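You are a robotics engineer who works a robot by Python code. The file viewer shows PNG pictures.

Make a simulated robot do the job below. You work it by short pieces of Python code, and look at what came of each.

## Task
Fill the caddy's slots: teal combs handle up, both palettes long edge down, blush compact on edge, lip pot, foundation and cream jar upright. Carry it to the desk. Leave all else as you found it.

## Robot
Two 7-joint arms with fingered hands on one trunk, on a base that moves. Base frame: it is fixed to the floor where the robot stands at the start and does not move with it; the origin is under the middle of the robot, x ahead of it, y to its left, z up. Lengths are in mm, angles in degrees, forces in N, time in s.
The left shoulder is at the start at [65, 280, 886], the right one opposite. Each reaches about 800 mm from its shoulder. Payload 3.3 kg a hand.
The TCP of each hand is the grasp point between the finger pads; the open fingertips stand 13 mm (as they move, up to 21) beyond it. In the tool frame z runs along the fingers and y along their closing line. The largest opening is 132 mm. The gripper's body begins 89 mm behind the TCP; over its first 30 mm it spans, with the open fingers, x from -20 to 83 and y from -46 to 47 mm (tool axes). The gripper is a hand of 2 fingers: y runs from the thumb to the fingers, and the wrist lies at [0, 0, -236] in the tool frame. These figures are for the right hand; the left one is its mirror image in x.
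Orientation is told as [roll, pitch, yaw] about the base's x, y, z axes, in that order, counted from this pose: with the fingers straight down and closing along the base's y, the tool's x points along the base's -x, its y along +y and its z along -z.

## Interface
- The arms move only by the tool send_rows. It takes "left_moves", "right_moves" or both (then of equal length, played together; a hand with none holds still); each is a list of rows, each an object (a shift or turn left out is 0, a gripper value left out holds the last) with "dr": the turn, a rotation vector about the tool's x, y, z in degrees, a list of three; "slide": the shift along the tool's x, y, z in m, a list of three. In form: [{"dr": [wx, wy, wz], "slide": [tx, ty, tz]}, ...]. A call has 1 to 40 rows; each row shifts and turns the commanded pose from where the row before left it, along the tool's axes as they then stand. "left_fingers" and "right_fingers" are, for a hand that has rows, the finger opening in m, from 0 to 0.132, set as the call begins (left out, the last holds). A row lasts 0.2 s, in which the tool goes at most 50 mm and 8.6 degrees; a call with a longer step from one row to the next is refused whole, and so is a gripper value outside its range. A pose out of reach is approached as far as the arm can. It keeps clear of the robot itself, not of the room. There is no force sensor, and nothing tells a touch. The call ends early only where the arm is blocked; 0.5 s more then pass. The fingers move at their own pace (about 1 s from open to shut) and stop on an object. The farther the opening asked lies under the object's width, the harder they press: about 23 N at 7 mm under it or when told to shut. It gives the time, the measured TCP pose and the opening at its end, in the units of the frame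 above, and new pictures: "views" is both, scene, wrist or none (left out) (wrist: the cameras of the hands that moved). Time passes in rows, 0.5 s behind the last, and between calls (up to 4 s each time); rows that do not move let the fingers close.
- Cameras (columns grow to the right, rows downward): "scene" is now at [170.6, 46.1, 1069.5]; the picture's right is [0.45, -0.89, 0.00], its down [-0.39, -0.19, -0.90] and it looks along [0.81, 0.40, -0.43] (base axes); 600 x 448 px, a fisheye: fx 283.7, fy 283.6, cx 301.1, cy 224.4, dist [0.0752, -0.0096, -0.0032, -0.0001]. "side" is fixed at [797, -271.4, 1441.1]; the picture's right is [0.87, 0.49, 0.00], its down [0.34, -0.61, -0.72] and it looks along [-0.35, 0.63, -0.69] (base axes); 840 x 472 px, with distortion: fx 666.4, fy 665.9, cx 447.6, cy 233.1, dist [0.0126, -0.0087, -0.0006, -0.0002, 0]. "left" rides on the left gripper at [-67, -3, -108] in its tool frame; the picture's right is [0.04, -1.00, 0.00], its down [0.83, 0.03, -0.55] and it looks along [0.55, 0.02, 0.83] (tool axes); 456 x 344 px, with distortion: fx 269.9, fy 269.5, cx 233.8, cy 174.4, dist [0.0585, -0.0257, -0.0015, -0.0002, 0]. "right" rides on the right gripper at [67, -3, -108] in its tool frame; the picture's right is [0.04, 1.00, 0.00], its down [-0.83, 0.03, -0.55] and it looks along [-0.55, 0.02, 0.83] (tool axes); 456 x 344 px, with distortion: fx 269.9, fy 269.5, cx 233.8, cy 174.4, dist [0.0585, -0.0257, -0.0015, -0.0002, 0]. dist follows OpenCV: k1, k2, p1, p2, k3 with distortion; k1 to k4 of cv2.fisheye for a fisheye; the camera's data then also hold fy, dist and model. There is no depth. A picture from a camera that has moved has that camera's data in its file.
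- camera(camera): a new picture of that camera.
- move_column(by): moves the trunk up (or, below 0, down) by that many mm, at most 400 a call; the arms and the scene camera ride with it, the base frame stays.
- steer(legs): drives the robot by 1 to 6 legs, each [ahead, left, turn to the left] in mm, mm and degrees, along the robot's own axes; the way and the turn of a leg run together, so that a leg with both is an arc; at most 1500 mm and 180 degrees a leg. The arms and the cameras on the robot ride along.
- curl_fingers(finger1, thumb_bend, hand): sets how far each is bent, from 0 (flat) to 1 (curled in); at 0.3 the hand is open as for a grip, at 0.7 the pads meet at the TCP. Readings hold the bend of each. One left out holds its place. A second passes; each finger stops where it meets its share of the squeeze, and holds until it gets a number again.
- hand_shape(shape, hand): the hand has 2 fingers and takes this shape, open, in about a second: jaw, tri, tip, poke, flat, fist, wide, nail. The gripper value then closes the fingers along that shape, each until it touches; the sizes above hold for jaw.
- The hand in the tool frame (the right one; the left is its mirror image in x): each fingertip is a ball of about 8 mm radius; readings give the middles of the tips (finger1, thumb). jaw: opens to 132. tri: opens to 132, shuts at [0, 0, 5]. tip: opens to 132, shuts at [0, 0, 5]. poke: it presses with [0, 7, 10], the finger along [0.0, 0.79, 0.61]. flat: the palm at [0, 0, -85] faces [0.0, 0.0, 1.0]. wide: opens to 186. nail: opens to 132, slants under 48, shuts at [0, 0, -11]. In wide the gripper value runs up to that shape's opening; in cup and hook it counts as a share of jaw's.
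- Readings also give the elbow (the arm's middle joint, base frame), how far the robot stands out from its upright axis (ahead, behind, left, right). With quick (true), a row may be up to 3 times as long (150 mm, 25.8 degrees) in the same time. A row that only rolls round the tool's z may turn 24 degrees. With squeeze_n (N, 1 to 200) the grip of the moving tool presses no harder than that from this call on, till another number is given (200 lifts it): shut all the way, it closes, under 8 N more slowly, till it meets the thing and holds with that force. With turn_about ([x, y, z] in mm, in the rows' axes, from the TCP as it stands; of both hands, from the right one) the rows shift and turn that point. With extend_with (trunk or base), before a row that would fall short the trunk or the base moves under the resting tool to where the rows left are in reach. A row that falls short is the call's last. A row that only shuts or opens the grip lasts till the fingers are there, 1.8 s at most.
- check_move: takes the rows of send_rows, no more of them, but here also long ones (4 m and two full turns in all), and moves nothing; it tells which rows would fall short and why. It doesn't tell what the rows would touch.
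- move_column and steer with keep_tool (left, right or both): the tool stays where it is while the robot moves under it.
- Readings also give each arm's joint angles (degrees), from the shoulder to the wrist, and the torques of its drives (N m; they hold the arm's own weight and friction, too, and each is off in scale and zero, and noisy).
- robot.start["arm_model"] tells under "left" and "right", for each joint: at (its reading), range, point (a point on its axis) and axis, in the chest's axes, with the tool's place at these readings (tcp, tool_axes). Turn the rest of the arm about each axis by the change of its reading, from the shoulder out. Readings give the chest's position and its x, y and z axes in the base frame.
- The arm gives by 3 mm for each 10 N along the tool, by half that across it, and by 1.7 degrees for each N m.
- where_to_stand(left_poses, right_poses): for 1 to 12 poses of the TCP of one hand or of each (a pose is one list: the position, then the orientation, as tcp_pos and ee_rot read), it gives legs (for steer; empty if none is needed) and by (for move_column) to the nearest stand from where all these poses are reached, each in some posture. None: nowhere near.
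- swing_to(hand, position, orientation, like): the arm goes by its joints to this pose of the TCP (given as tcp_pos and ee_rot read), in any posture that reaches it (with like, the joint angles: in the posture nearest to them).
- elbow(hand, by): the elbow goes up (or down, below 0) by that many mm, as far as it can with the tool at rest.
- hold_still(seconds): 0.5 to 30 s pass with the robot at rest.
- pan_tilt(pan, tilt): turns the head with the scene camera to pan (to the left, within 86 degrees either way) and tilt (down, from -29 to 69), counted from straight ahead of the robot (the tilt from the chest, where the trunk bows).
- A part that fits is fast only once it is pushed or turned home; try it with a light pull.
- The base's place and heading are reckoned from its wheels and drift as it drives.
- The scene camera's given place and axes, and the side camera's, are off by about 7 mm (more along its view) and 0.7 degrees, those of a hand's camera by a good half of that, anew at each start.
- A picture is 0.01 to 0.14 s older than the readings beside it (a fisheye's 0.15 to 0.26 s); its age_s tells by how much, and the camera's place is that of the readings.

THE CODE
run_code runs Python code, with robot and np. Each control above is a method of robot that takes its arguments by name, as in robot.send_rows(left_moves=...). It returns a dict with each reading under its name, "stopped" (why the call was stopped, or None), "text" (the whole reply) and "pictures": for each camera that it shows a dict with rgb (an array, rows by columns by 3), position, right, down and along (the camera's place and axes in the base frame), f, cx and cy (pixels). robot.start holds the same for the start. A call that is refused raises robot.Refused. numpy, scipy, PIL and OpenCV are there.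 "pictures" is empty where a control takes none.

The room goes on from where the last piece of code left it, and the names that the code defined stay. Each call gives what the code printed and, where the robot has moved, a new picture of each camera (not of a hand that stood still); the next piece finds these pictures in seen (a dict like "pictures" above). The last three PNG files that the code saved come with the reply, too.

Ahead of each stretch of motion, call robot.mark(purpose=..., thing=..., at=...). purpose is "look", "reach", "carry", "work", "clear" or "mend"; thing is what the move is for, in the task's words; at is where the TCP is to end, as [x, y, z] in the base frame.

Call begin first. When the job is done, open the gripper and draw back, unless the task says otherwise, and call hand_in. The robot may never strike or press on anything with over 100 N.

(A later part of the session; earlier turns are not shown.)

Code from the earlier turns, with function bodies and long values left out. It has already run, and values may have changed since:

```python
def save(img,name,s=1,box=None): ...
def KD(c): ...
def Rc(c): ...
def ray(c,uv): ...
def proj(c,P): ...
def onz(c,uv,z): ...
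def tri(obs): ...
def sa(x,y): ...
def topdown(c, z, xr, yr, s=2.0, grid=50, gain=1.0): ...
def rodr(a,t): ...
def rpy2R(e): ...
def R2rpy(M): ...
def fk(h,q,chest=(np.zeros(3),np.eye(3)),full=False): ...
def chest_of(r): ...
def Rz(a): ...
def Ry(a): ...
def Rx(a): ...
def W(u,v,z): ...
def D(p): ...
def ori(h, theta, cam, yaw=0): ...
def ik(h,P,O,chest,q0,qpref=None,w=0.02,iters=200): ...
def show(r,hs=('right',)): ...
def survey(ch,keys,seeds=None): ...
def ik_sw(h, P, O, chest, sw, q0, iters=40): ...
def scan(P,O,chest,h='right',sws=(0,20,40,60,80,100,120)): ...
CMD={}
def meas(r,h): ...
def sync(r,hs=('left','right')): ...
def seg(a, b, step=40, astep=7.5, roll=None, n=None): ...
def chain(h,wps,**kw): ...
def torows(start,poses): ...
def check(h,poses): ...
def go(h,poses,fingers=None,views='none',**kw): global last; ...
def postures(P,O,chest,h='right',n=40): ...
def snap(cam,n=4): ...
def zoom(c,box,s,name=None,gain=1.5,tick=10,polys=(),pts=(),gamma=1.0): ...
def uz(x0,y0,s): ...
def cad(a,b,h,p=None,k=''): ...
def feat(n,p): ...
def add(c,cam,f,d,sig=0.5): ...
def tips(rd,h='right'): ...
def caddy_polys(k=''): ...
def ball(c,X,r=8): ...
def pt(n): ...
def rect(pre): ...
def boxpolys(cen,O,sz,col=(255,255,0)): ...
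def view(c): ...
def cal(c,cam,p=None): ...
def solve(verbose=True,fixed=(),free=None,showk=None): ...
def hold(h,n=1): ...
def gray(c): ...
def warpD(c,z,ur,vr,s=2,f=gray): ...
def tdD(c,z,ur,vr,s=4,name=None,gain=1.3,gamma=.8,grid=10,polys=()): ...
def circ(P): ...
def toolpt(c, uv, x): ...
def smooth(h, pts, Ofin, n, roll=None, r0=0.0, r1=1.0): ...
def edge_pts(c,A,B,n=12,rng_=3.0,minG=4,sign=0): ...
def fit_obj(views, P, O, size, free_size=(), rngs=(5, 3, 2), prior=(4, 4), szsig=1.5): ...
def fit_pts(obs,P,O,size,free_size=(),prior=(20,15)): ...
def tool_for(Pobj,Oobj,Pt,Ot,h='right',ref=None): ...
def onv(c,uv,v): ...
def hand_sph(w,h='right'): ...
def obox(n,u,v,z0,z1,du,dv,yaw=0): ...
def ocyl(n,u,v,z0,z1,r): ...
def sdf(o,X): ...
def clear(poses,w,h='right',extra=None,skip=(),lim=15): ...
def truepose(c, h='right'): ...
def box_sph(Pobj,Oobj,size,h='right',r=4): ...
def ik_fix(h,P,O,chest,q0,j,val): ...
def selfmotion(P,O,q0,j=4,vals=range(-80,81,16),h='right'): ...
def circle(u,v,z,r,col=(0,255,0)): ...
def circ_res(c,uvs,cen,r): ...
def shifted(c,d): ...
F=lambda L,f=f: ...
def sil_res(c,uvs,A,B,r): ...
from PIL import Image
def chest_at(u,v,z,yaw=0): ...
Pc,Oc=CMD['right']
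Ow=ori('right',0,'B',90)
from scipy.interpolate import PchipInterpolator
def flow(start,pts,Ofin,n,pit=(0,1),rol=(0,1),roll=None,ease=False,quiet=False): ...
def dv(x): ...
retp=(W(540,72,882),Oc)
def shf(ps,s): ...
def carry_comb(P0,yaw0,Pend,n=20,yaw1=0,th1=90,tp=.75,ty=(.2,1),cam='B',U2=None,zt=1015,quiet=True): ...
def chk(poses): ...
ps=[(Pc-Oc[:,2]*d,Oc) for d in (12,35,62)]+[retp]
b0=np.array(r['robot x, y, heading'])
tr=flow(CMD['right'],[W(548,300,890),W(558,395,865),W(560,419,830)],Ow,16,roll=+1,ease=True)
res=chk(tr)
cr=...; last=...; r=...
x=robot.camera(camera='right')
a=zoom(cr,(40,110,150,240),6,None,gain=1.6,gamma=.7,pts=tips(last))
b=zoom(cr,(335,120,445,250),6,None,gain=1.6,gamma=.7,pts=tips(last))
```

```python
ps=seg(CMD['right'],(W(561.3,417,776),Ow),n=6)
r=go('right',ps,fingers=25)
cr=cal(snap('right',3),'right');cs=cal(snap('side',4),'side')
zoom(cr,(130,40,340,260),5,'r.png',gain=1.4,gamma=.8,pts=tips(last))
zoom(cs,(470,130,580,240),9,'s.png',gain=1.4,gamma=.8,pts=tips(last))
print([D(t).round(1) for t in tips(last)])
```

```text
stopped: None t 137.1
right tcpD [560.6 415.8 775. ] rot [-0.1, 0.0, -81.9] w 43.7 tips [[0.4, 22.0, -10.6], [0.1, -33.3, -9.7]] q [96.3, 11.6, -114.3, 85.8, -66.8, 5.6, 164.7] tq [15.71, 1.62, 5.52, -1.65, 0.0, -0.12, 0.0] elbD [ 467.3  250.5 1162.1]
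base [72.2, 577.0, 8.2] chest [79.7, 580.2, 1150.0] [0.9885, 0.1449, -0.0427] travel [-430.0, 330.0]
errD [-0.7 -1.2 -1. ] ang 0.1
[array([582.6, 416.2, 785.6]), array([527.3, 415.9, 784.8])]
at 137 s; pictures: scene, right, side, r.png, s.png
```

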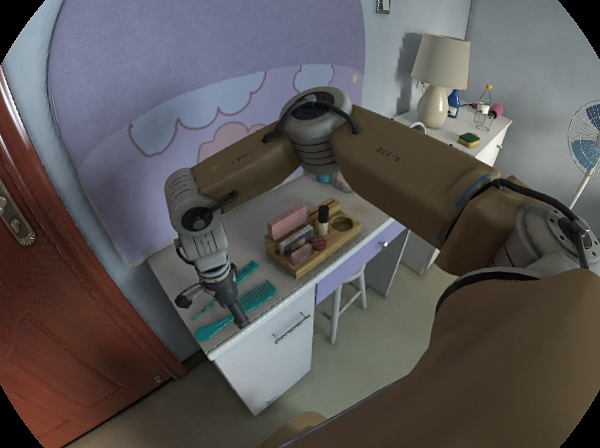

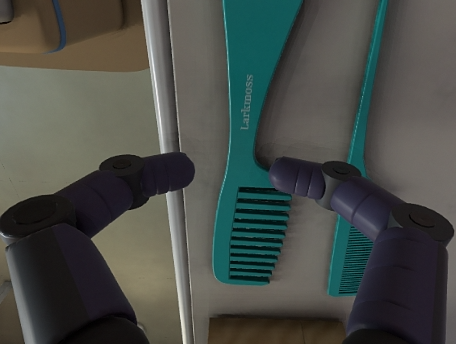

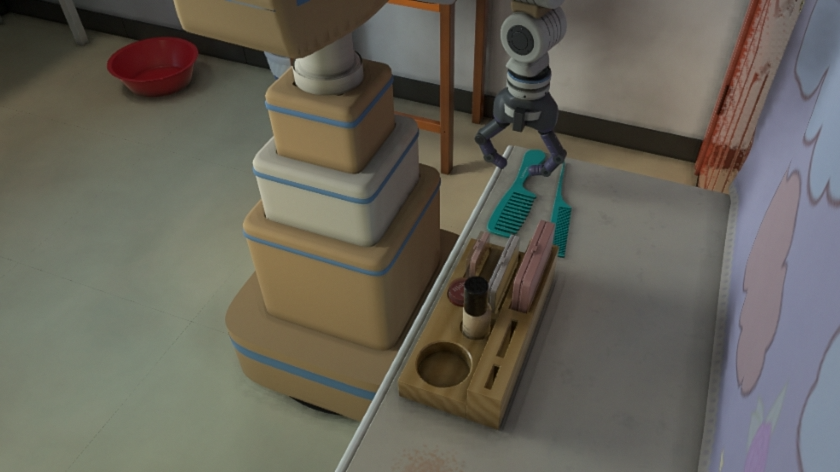

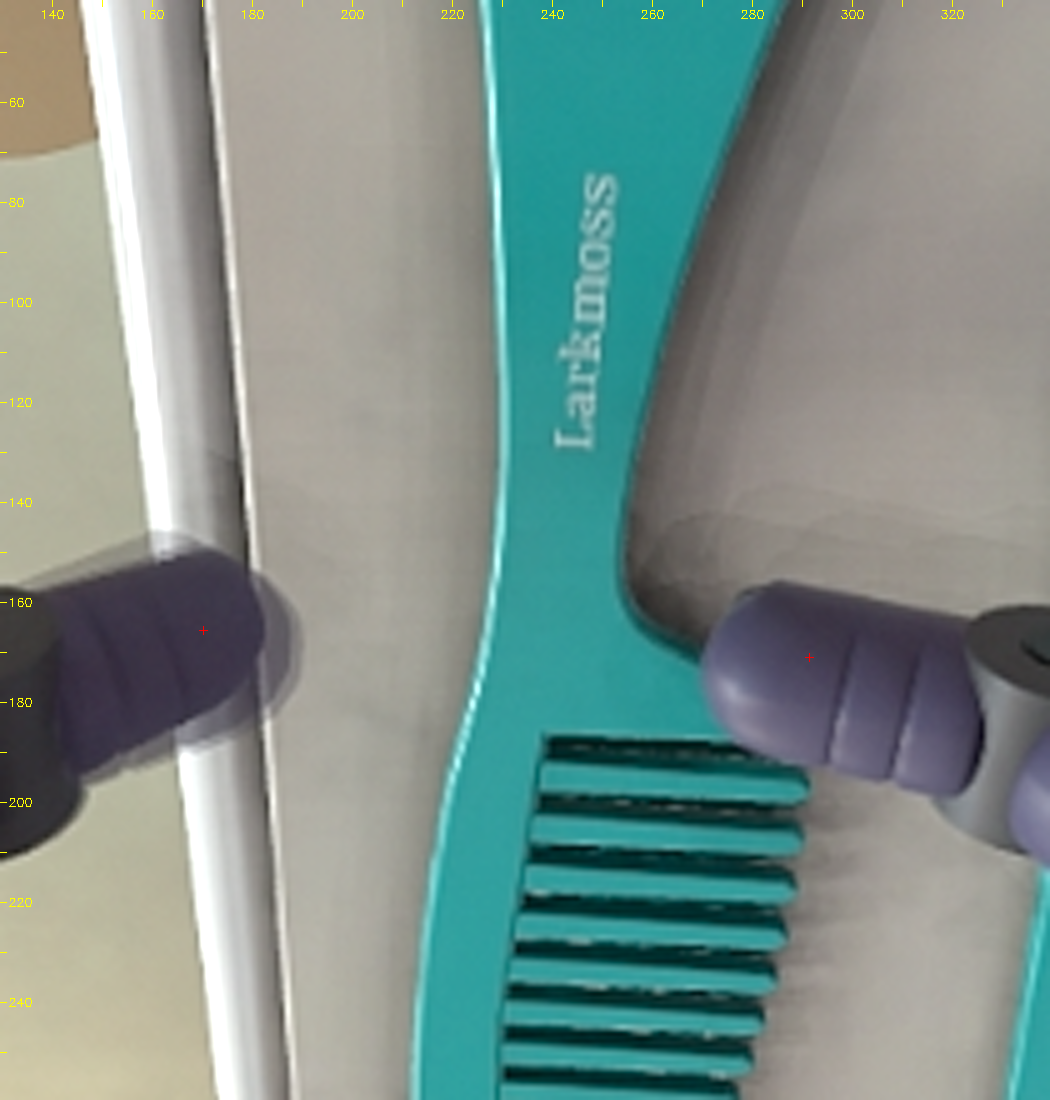

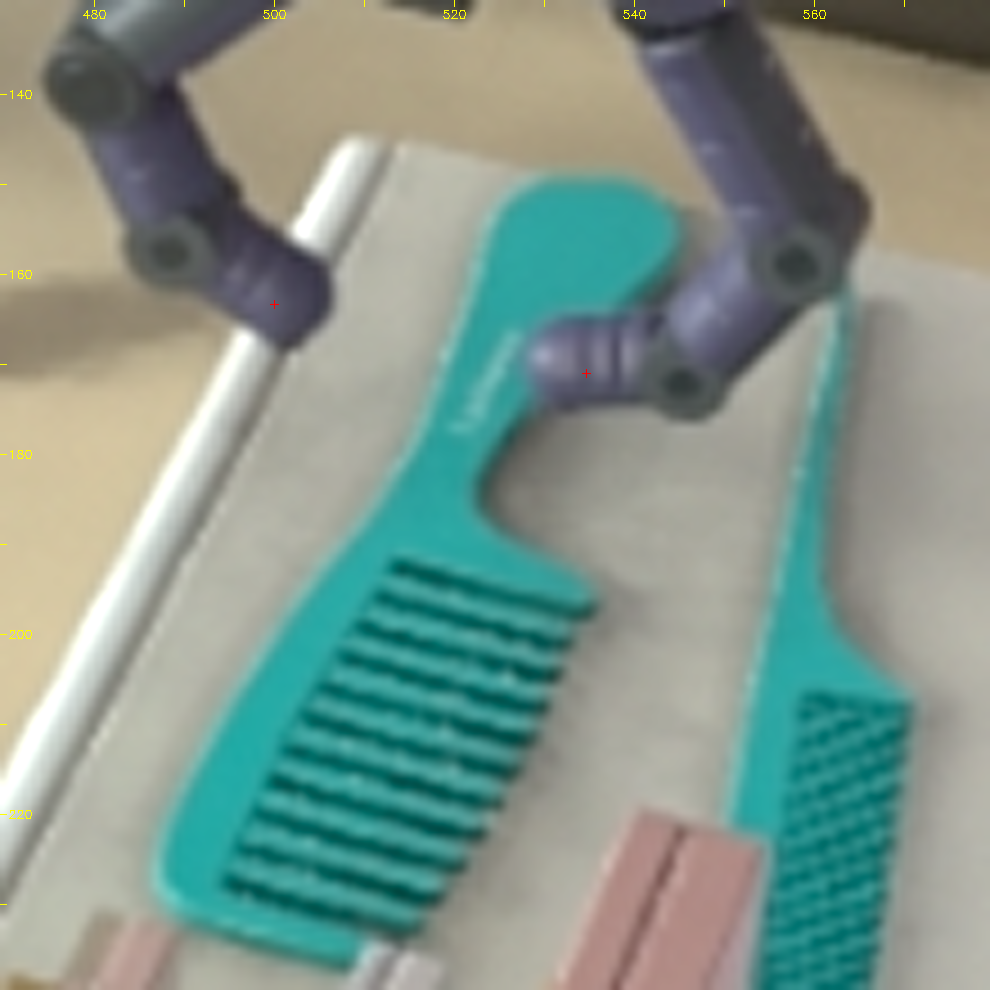

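```python
ps=seg(CMD['right'],(W(561.6,418,759),Ow),n=4)
r=go('right',ps)
cr=cal(snap('right',3),'right');cs=cal(snap('side',4),'side')
zoom(cr,(150,80,330,260),6,'r.png',gain=1.5,gamma=.75,pts=tips(last))
zoom(cs,(480,140,570,230),11,'s.png',gain=1.4,gamma=.8,pts=tips(last))
print([D(t).round(1) for t in tips(last)])
```

```text
stopped: None t 138.6
right tcpD [560.5 417.5 759.6] rot [-0.1, 0.1, -81.9] w 24.8 tips [[0.5, 20.1, -11.1], [0.0, -21.1, -10.9]] q [94.2, 10.9, -115.0, 84.0, -65.5, 4.3, 163.9] tq [15.06, 0.84, 5.19, -1.55, 0.02, -0.13, -0.02] elbD [ 466.7  252.8 1146.2]
base [72.2, 577.0, 8.2] chest [79.8, 580.2, 1149.9] [0.9885, 0.1449, -0.0428] travel [-430.0, 330.0]
errD [-1.1 -0.5  0.6] ang 0.14
[array([580.6, 418. , 770.7]), array([539.4, 417.5, 770.5])]
at 139 s; pictures: scene, right, side, r.png, s.png
```

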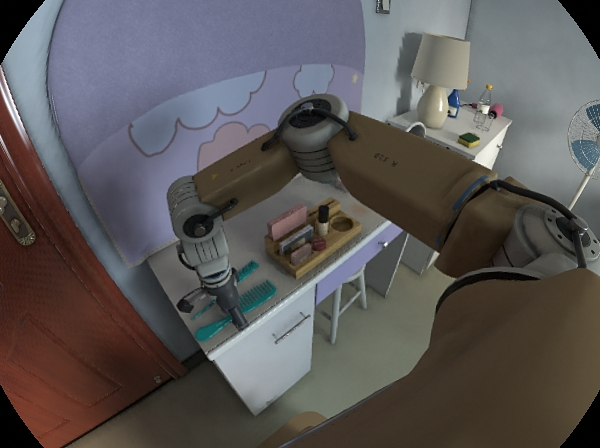

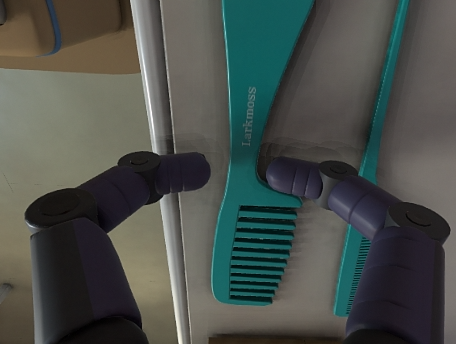

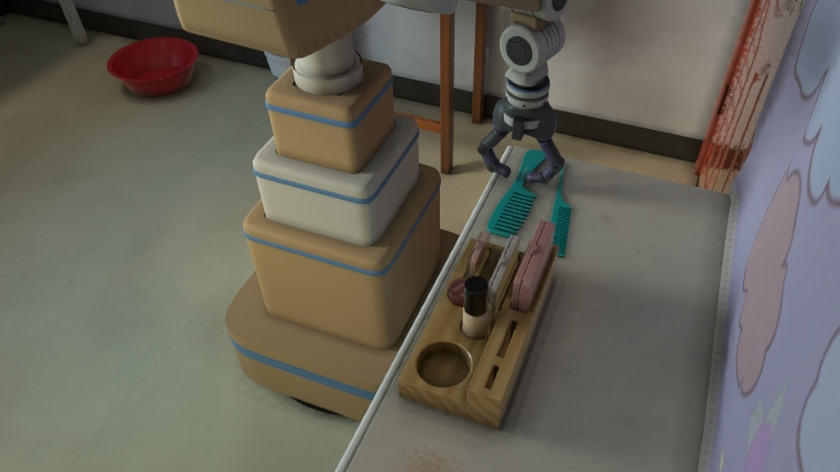

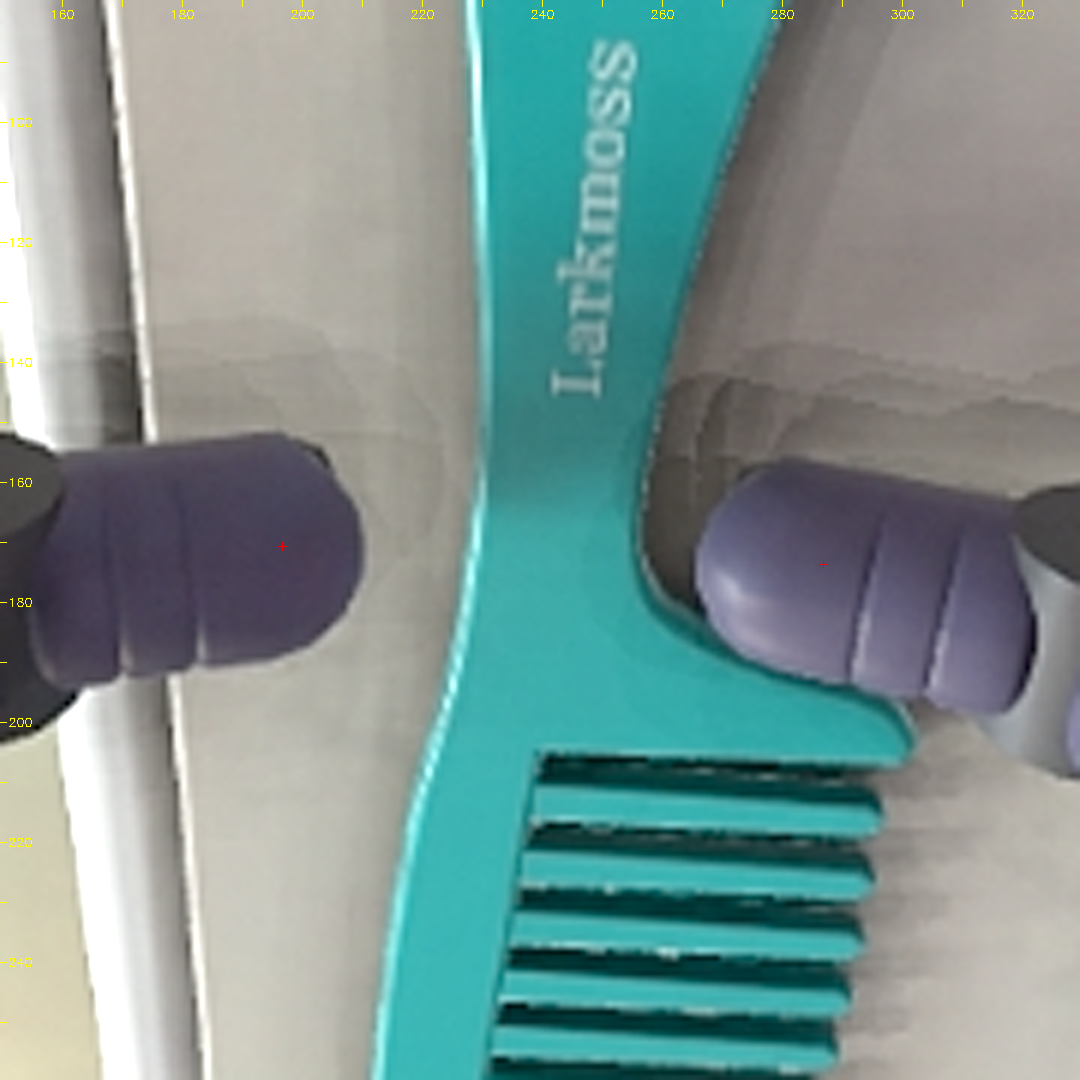

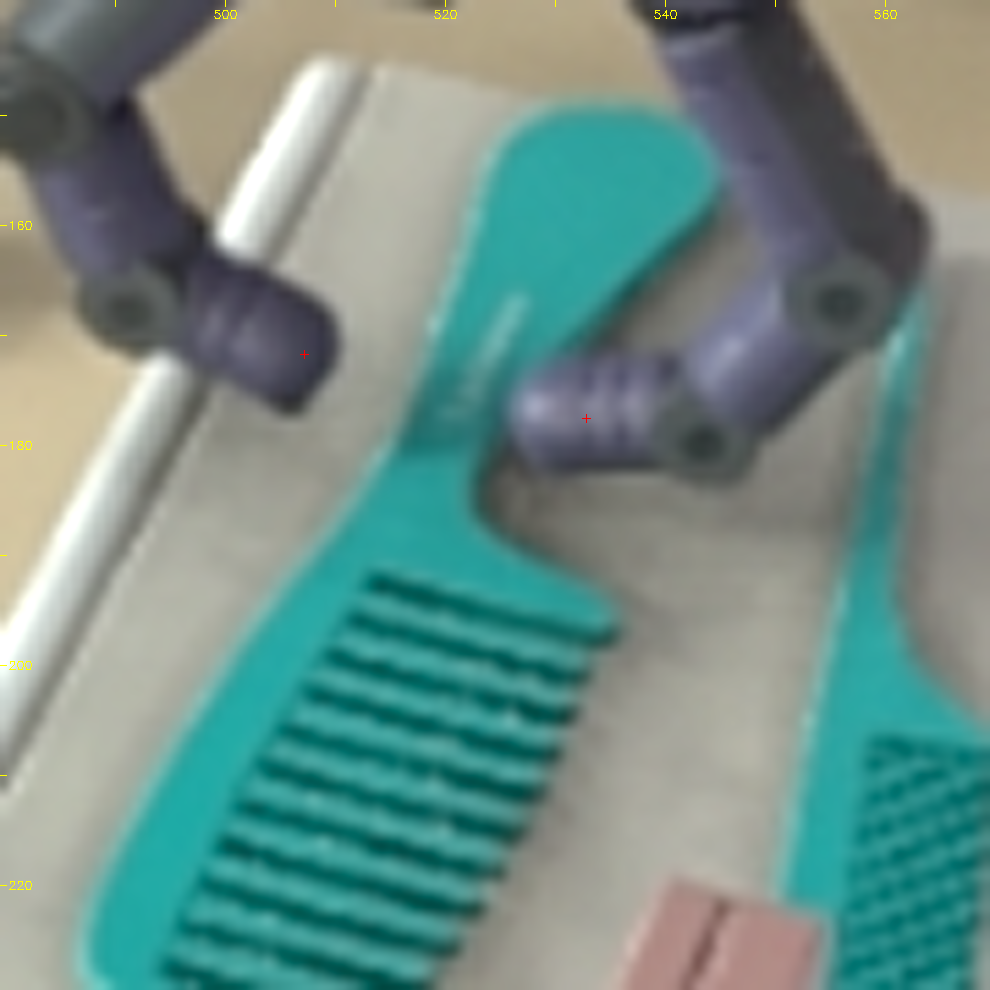

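```python
for px in [(210,170),(265.5,175)]: print(D(onz(cr,px,770.6)).round(1))
for px in [(230,160),(256.5,162)]: print(D(onz(cr,px,760)).round(1))
ps=[(W(564,418,756.5),Ow),(W(564.2,418,753.5),Ow),(W(564.2,418,751.3),Ow)]
r=go('right',ps)
cr=cal(snap('right',3),'right');cs=cal(snap('side',4),'side')
zoom(cr,(150,80,330,260),6,'r.png',gain=1.5,gamma=.75,pts=tips(last))
zoom(cs,(480,140,570,230),11,'s.png',gain=1.4,gamma=.8,pts=tips(last))
print([D(t).round(1) for t in tips(last)])
```

```text
[545.5 418.1 770.6]
[571.  416.6 770.6]
[554.5 417.6 760. ]
[567.5 417.1 760. ]
stopped: None t 139.4
right tcpD [562.7 417.2 752.2] rot [-0.1, 0.1, -81.9] w 25.0 tips [[0.5, 20.1, -11.1], [0.0, -21.1, -10.9]] q [93.1, 10.4, -115.5, 81.9, -64.8, 4.2, 162.5] tq [14.47, 1.7, 4.67, -1.51, 0.07, -0.2, -0.06] elbD [ 468.9  257.8 1140.7]
base [72.2, 577.0, 8.2] chest [79.7, 580.2, 1149.9] [0.9885, 0.1449, -0.0427] travel [-430.0, 330.0]
errD [-1.5 -0.8  0.9] ang 0.14
[array([582.8, 417.7, 763.3]), array([541.6, 417.2, 763.1])]
at 139 s; pictures: scene, right, side, r.png, s.png
```

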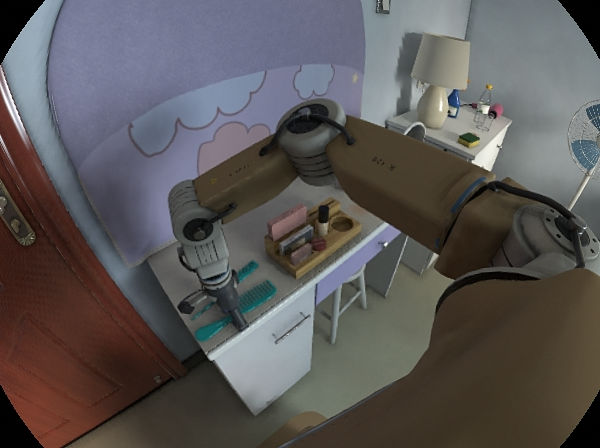

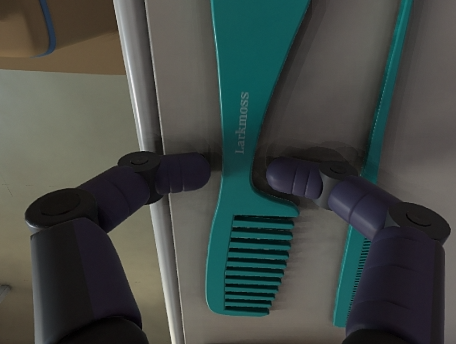

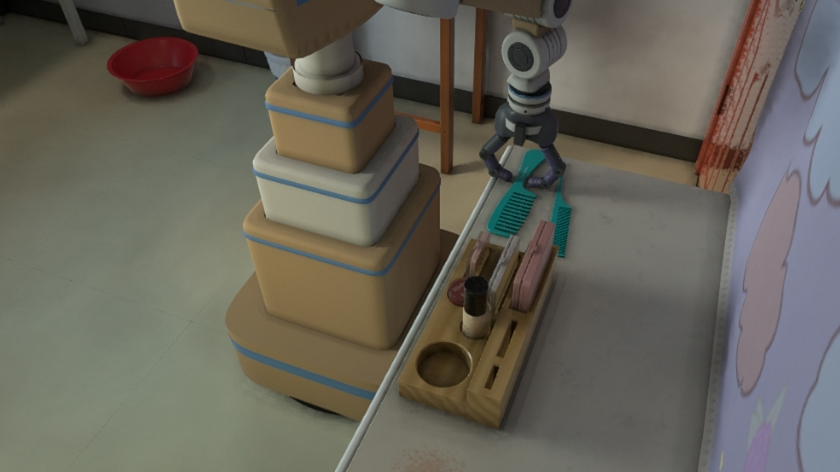

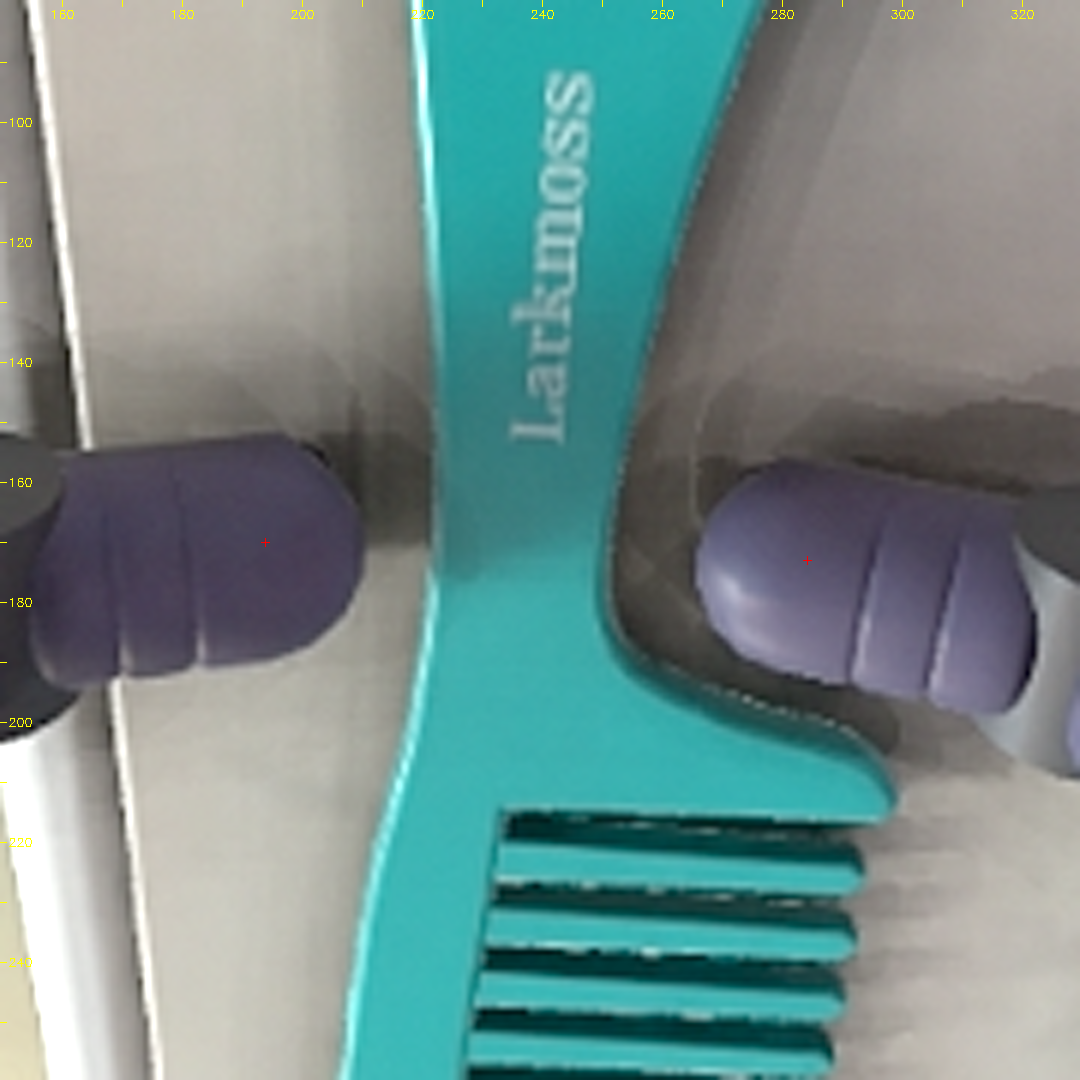

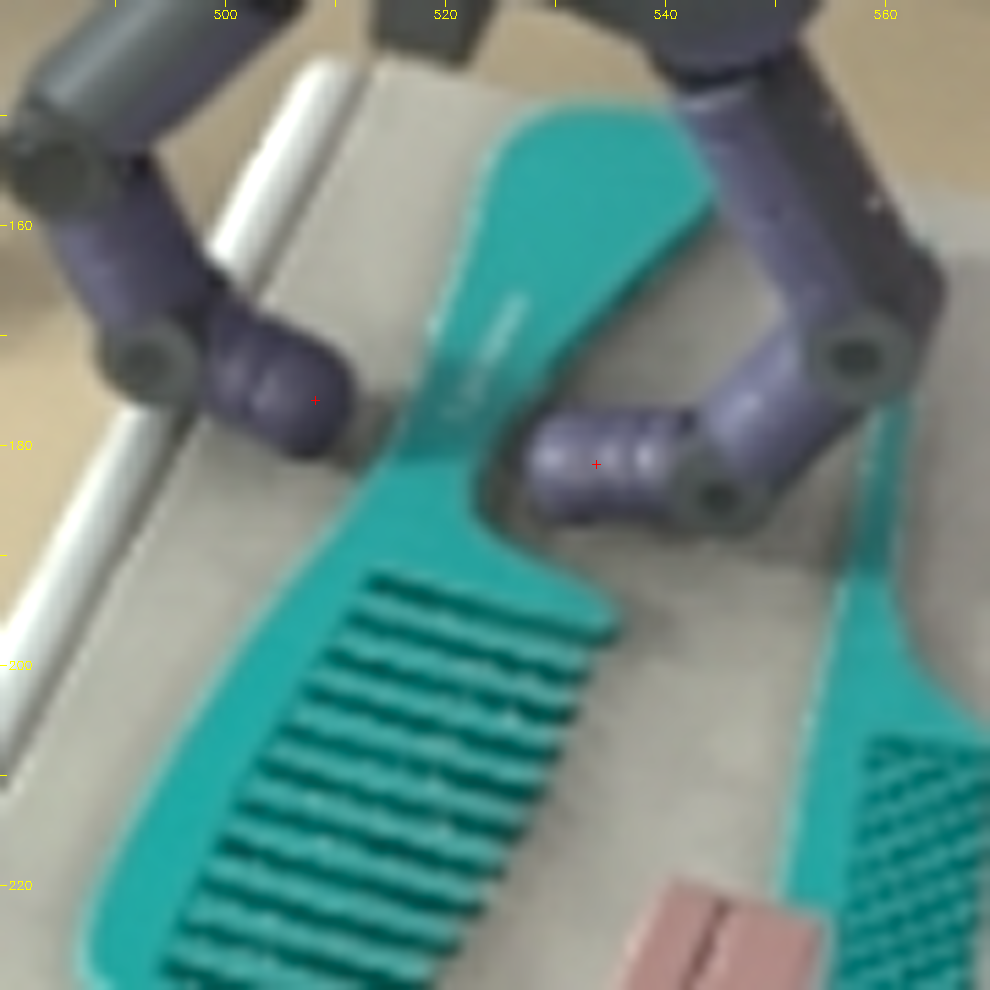

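```python
cr0=cr
r=go('right',[(W(563.8,417.8,749.2),Ow)])
cr=cal(snap('right',3),'right');cs=cal(snap('side',4),'side')
zoom(cr,(150,80,330,260),6,'r.png',gain=1.5,gamma=.75,pts=tips(last))
zoom(cs,(480,140,570,230),11,'s.png',gain=1.4,gamma=.8,pts=tips(last))
print([D(t).round(1) for t in tips(last)])
```

```text
stopped: None t 139.7
right tcpD [562.9 417.1 751.8] rot [-0.1, 0.1, -81.9] w 25.6 tips [[0.5, 20.1, -11.1], [-0.1, -20.8, -12.1]] q [93.0, 10.4, -115.6, 81.7, -64.7, 4.2, 162.4] tq [13.09, 0.62, 3.97, -2.04, 0.12, -0.28, -0.09] elbD [ 469.9  258.6 1144. ]
base [72.2, 577.0, 8.2] chest [79.3, 580.2, 1150.0] [0.9885, 0.1449, -0.0423] travel [-430.0, 330.0]
errD [-0.9 -0.7  2.6] ang 0.14
[array([583. , 417.6, 762.9]), array([542.1, 417. , 763.9])]
at 140 s; pictures: scene, side, r.png, s.png
```

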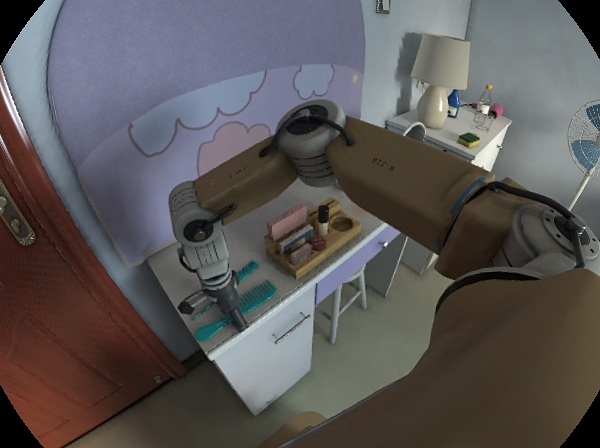

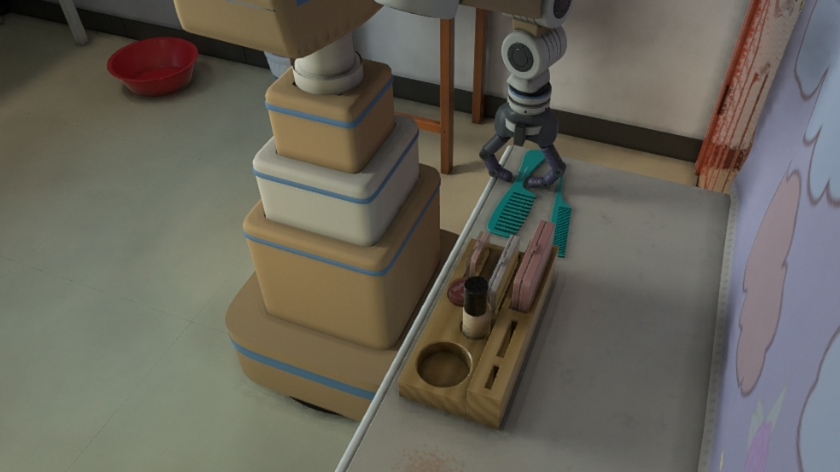

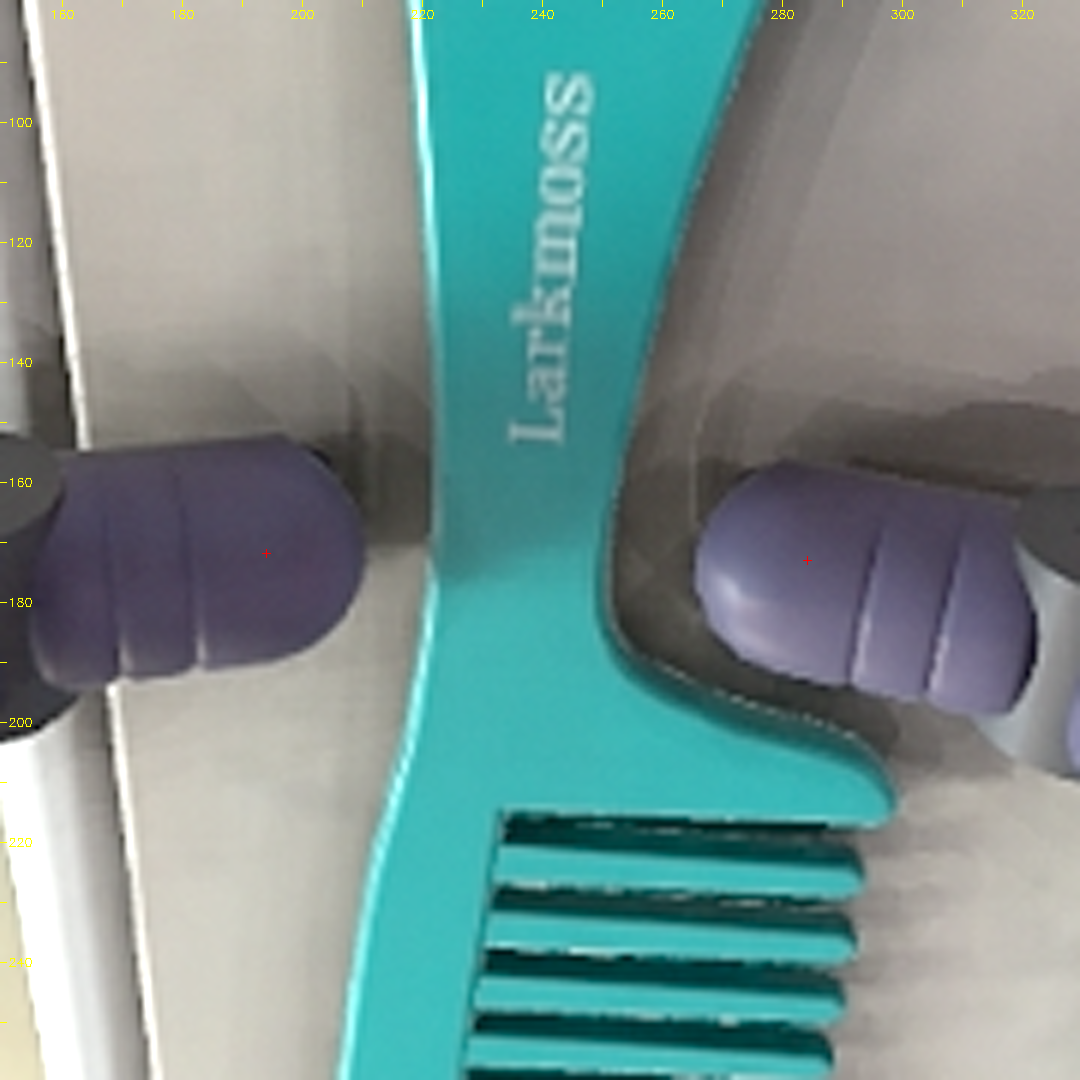

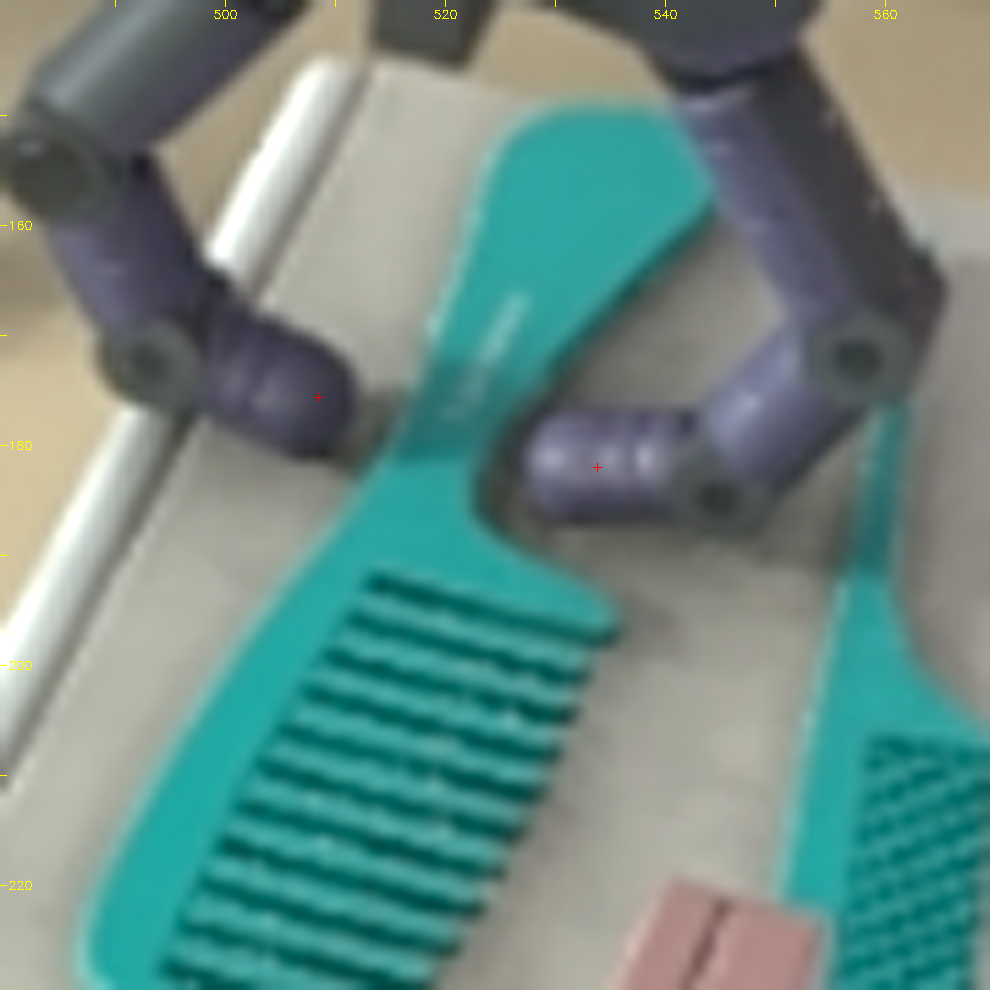

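```python
r=go('right',hold('right',1),fingers=0,squeeze_n=5)
cr=cal(snap('right',3),'right')
zoom(cr,(150,80,330,260),6,'r0.png',gain=1.5,gamma=.75,pts=tips(last))
w=r['right_gripper_width']
if 8<w<20:
    robot.mark(purpose='carry',thing='wide teal comb',at=[float(x) for x in W(645,86,895)])
    P_=CMD['right'][0]
    r=go('right',[(P_+[0,0,8*i],Ow) for i in (1,2,3)])
cr=cal(snap('right',3),'right');cs=cal(snap('side',4),'side')
zoom(cr,(130,0,330,344),3.5,'r.png',gain=1.5,gamma=.75,pts=tips(last))
zoom(cs,(470,120,580,245),8,'s.png',gain=1.4,gamma=.8,pts=tips(last))
```

```text
stopped: None t 140.4
right tcpD [562.6 417.2 751.7] rot [0.0, 0.1, -81.9] w 16.4 tips [[0.1, 14.4, -10.9], [-0.8, -14.6, -12.5]] q [93.0, 10.4, -115.5, 81.8, -64.7, 4.1, 162.5] tq [13.34, 1.27, 4.02, -1.66, -0.18, -0.05, -0.03] elbD [ 467.5  256.  1140.8]
base [72.2, 577.0, 8.2] chest [79.3, 580.3, 1150.0] [0.9885, 0.1449, -0.0423] travel [-430.0, 330.0]
errD [-1.2 -0.6  2.5] ang 0.1
stopped: None t 141.4
right tcpD [563.6 417.4 774. ] rot [0.0, 0.1, -81.9] w 12.3 tips [[0.1, 12.9, -11.5], [-0.8, -14.6, -12.5]] q [95.6, 11.4, -113.6, 84.4, -67.2, 5.2, 163.7] tq [15.11, 0.91, 5.18, -2.06, -0.12, 0.0, -0.08] elbD [ 468.8  250.1 1156.9]
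base [72.2, 577.0, 8.2] chest [79.7, 580.2, 1149.9] [0.9885, 0.145, -0.0427] travel [-430.0, 330.0]
errD [-0.2 -0.4  0.8] ang 0.1
at 141 s; pictures: scene, right, side, r0.png, r.png, s.png
```

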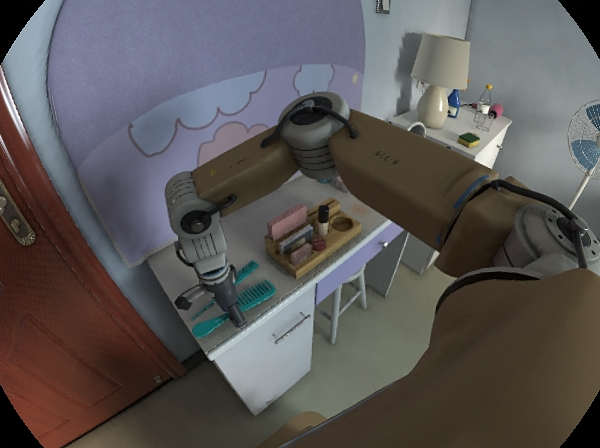

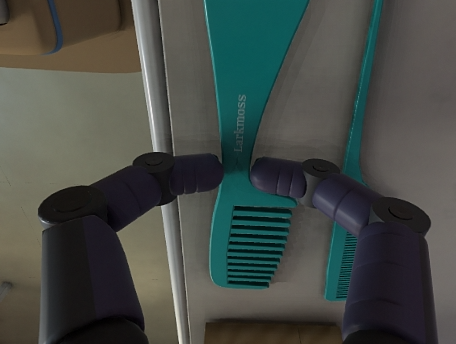

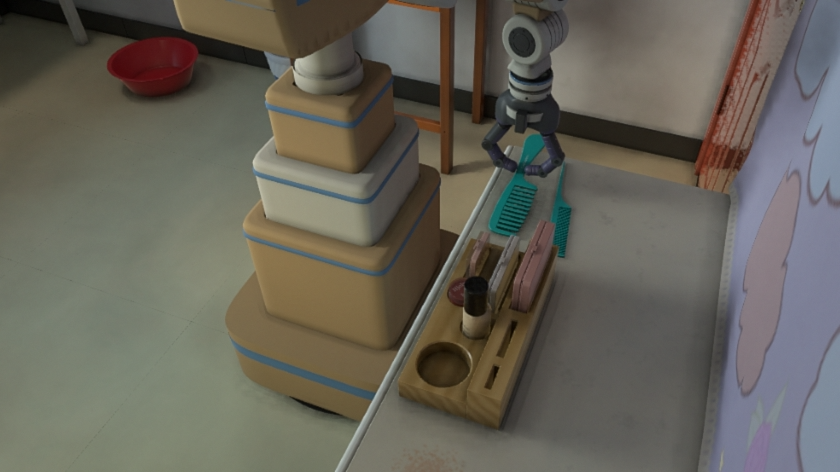

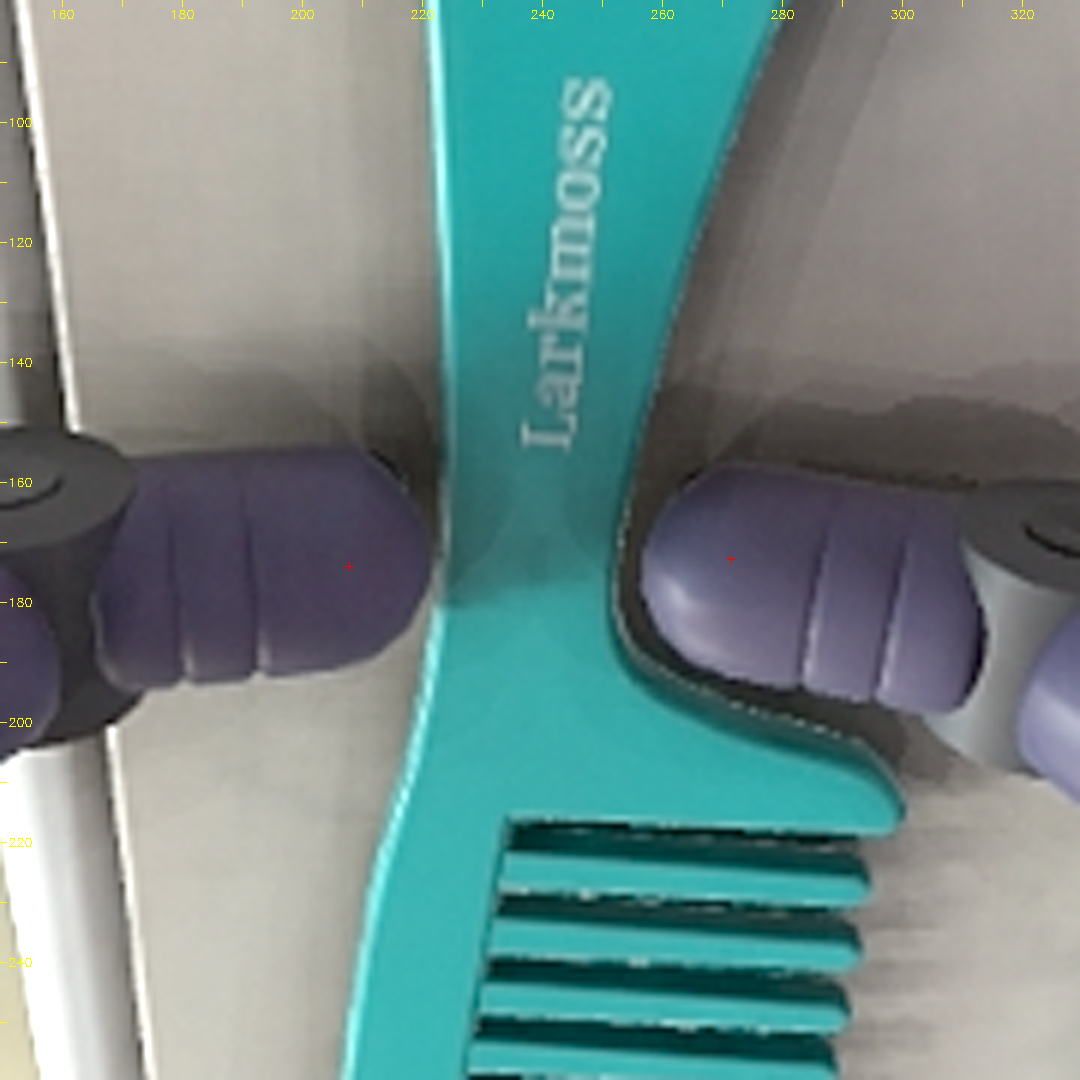

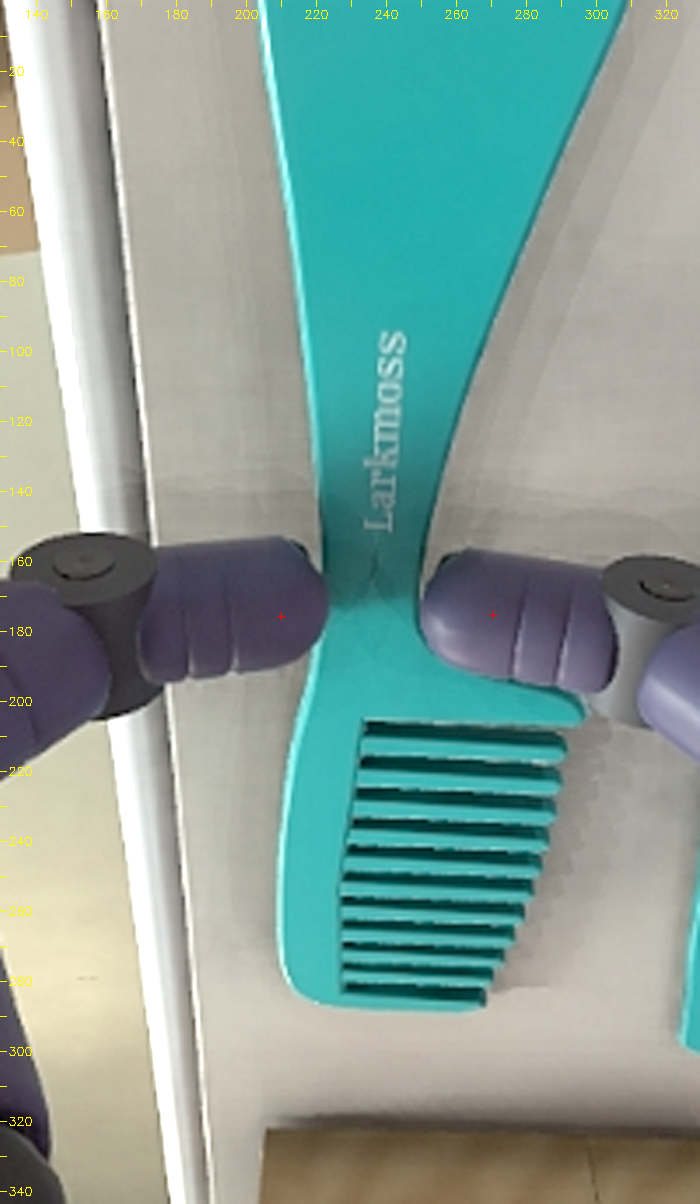

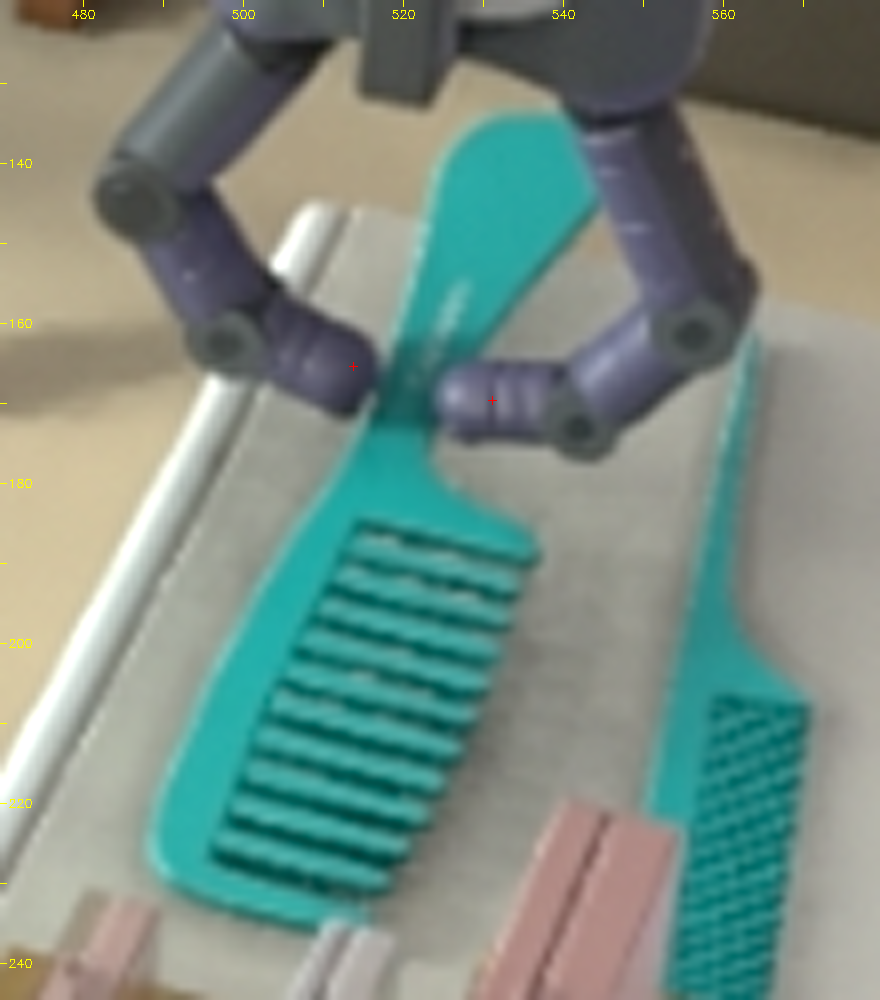

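```python
gt=np.array([0,0,-7.])
def arc_up(Tuv,R_,a0,a1,yaw,n,rel,u0):
    out=[];dirv=np.array([np.cos(np.radians(yaw)),np.sin(np.radians(yaw))])
    for a in np.linspace(a0,a1,n+1)[1:]:
        c_,s_=np.cos(np.radians(a)),np.sin(np.radians(a));uv=np.array(Tuv)+dirv*(R_*c_-3*s_)
        O=ori('right',a-rel,'B',yaw);out.append((W(uv[0],uv[1],755+R_*s_+3*c_)-O@gt,O))
    return out
arc=arc_up((563.8,296.3),124,10.5,70,90,9,10.5,0)
print([D(p).round() for p,o in arc])
Gl=arc[-1][0]+arc[-1][1]@gt
def gp(G,th,yaw): O=ori('right',th,'B',yaw);return (G-O@gt,O)
lift=[gp(Gl+W(1,-4,14),65,90),gp(Gl+W(3,-6,30),70,88)]
def carry2(G0,th0,yaw0,G1,th1,yaw1,n=18,zt=1020):
    t=np.arange(0,n+1)/n;d0=D(G0);d1=D(G1);T=[0,.25,.5,.8,1]
    U=PchipInterpolator(T,[d0[0],d0[0]+.3*(d1[0]-d0[0]),d0[0]+.7*(d1[0]-d0[0]),d1[0],d1[0]])
    V=PchipInterpolator(T,[d0[1],d0[1]-15,d0[1]-90,d1[1]+20,d1[1]])
    Z=PchipInterpolator(T,[d0[2],zt-35,zt,zt-5,d1[2]])
    th=th0+(th1-th0)*np.clip(t/.3,0,1);yw=yaw0+(yaw1-yaw0)*np.clip(t/.9,0,1)
    out=[gp(W(U(a),V(a),Z(a)),b,c) for a,b,c in zip(t,th,yw)]
    rw=torows(out[0],out[1:]);print('max step',round(max(np.linalg.norm(x['slide']) for x in rw)*1000,1),'max turn',round(max(np.linalg.norm(x['dr']) for x in rw),1))
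    return out[1:]
c2=carry2(Gl+W(3,-6,30),70,88,W(643.6,87,960),82,0)
clear(arc+lift+c2,14,lim=50)
print(chk(arc+lift+c2+[gp(W(643.6,87,890),82,0)]))
if chk(arc+lift)=='OK':
    r=go('right',arc+lift,fingers=0,squeeze_n=8)
cr=cal(snap('right',3),'right');cs=cal(snap('side',4),'side')
zoom(cr,(130,0,330,344),3.5,'r.png',gain=1.5,gamma=.75,pts=tips(last))
zoom(cs,(430,40,620,260),5,'s.png',gain=1.4,gamma=.8,pts=tips(last))
```

```text
[array([564., 415., 787.]), array([564., 410., 801.]), array([564., 404., 814.]), array([564., 397., 826.]), array([564., 388., 837.]), array([564., 378., 847.]), array([564., 367., 856.]), array([564., 355., 863.]), array([564., 342., 869.])]
max step 31.0 max turn 5.9
clear {'table': (19.4, 0, [0.0, 15.0, 5.0])}
OK
stopped: None t 144.2
right tcpD [565.3 335.8 898.8] rot [-0.5, 70.0, -84.3] w 0.0 tips [[-0.5, 6.3, -9.2], [-0.5, -8.4, -11.2]] q [77.4, 62.1, -96.4, 85.2, -27.0, 55.0, 136.3] tq [11.13, 3.61, 6.44, -0.49, 0.85, 0.35, 0.01] elbD [ 335.1   38.2 1105.4]
base [72.2, 577.0, 8.2] chest [79.0, 579.1, 1149.1] [0.9885, 0.145, -0.0426] travel [-430.0, 330.0]
errD [-1.8 -0.7 -1.4] ang 0.18
at 144 s; pictures: scene, right, side, r.png, s.png
```

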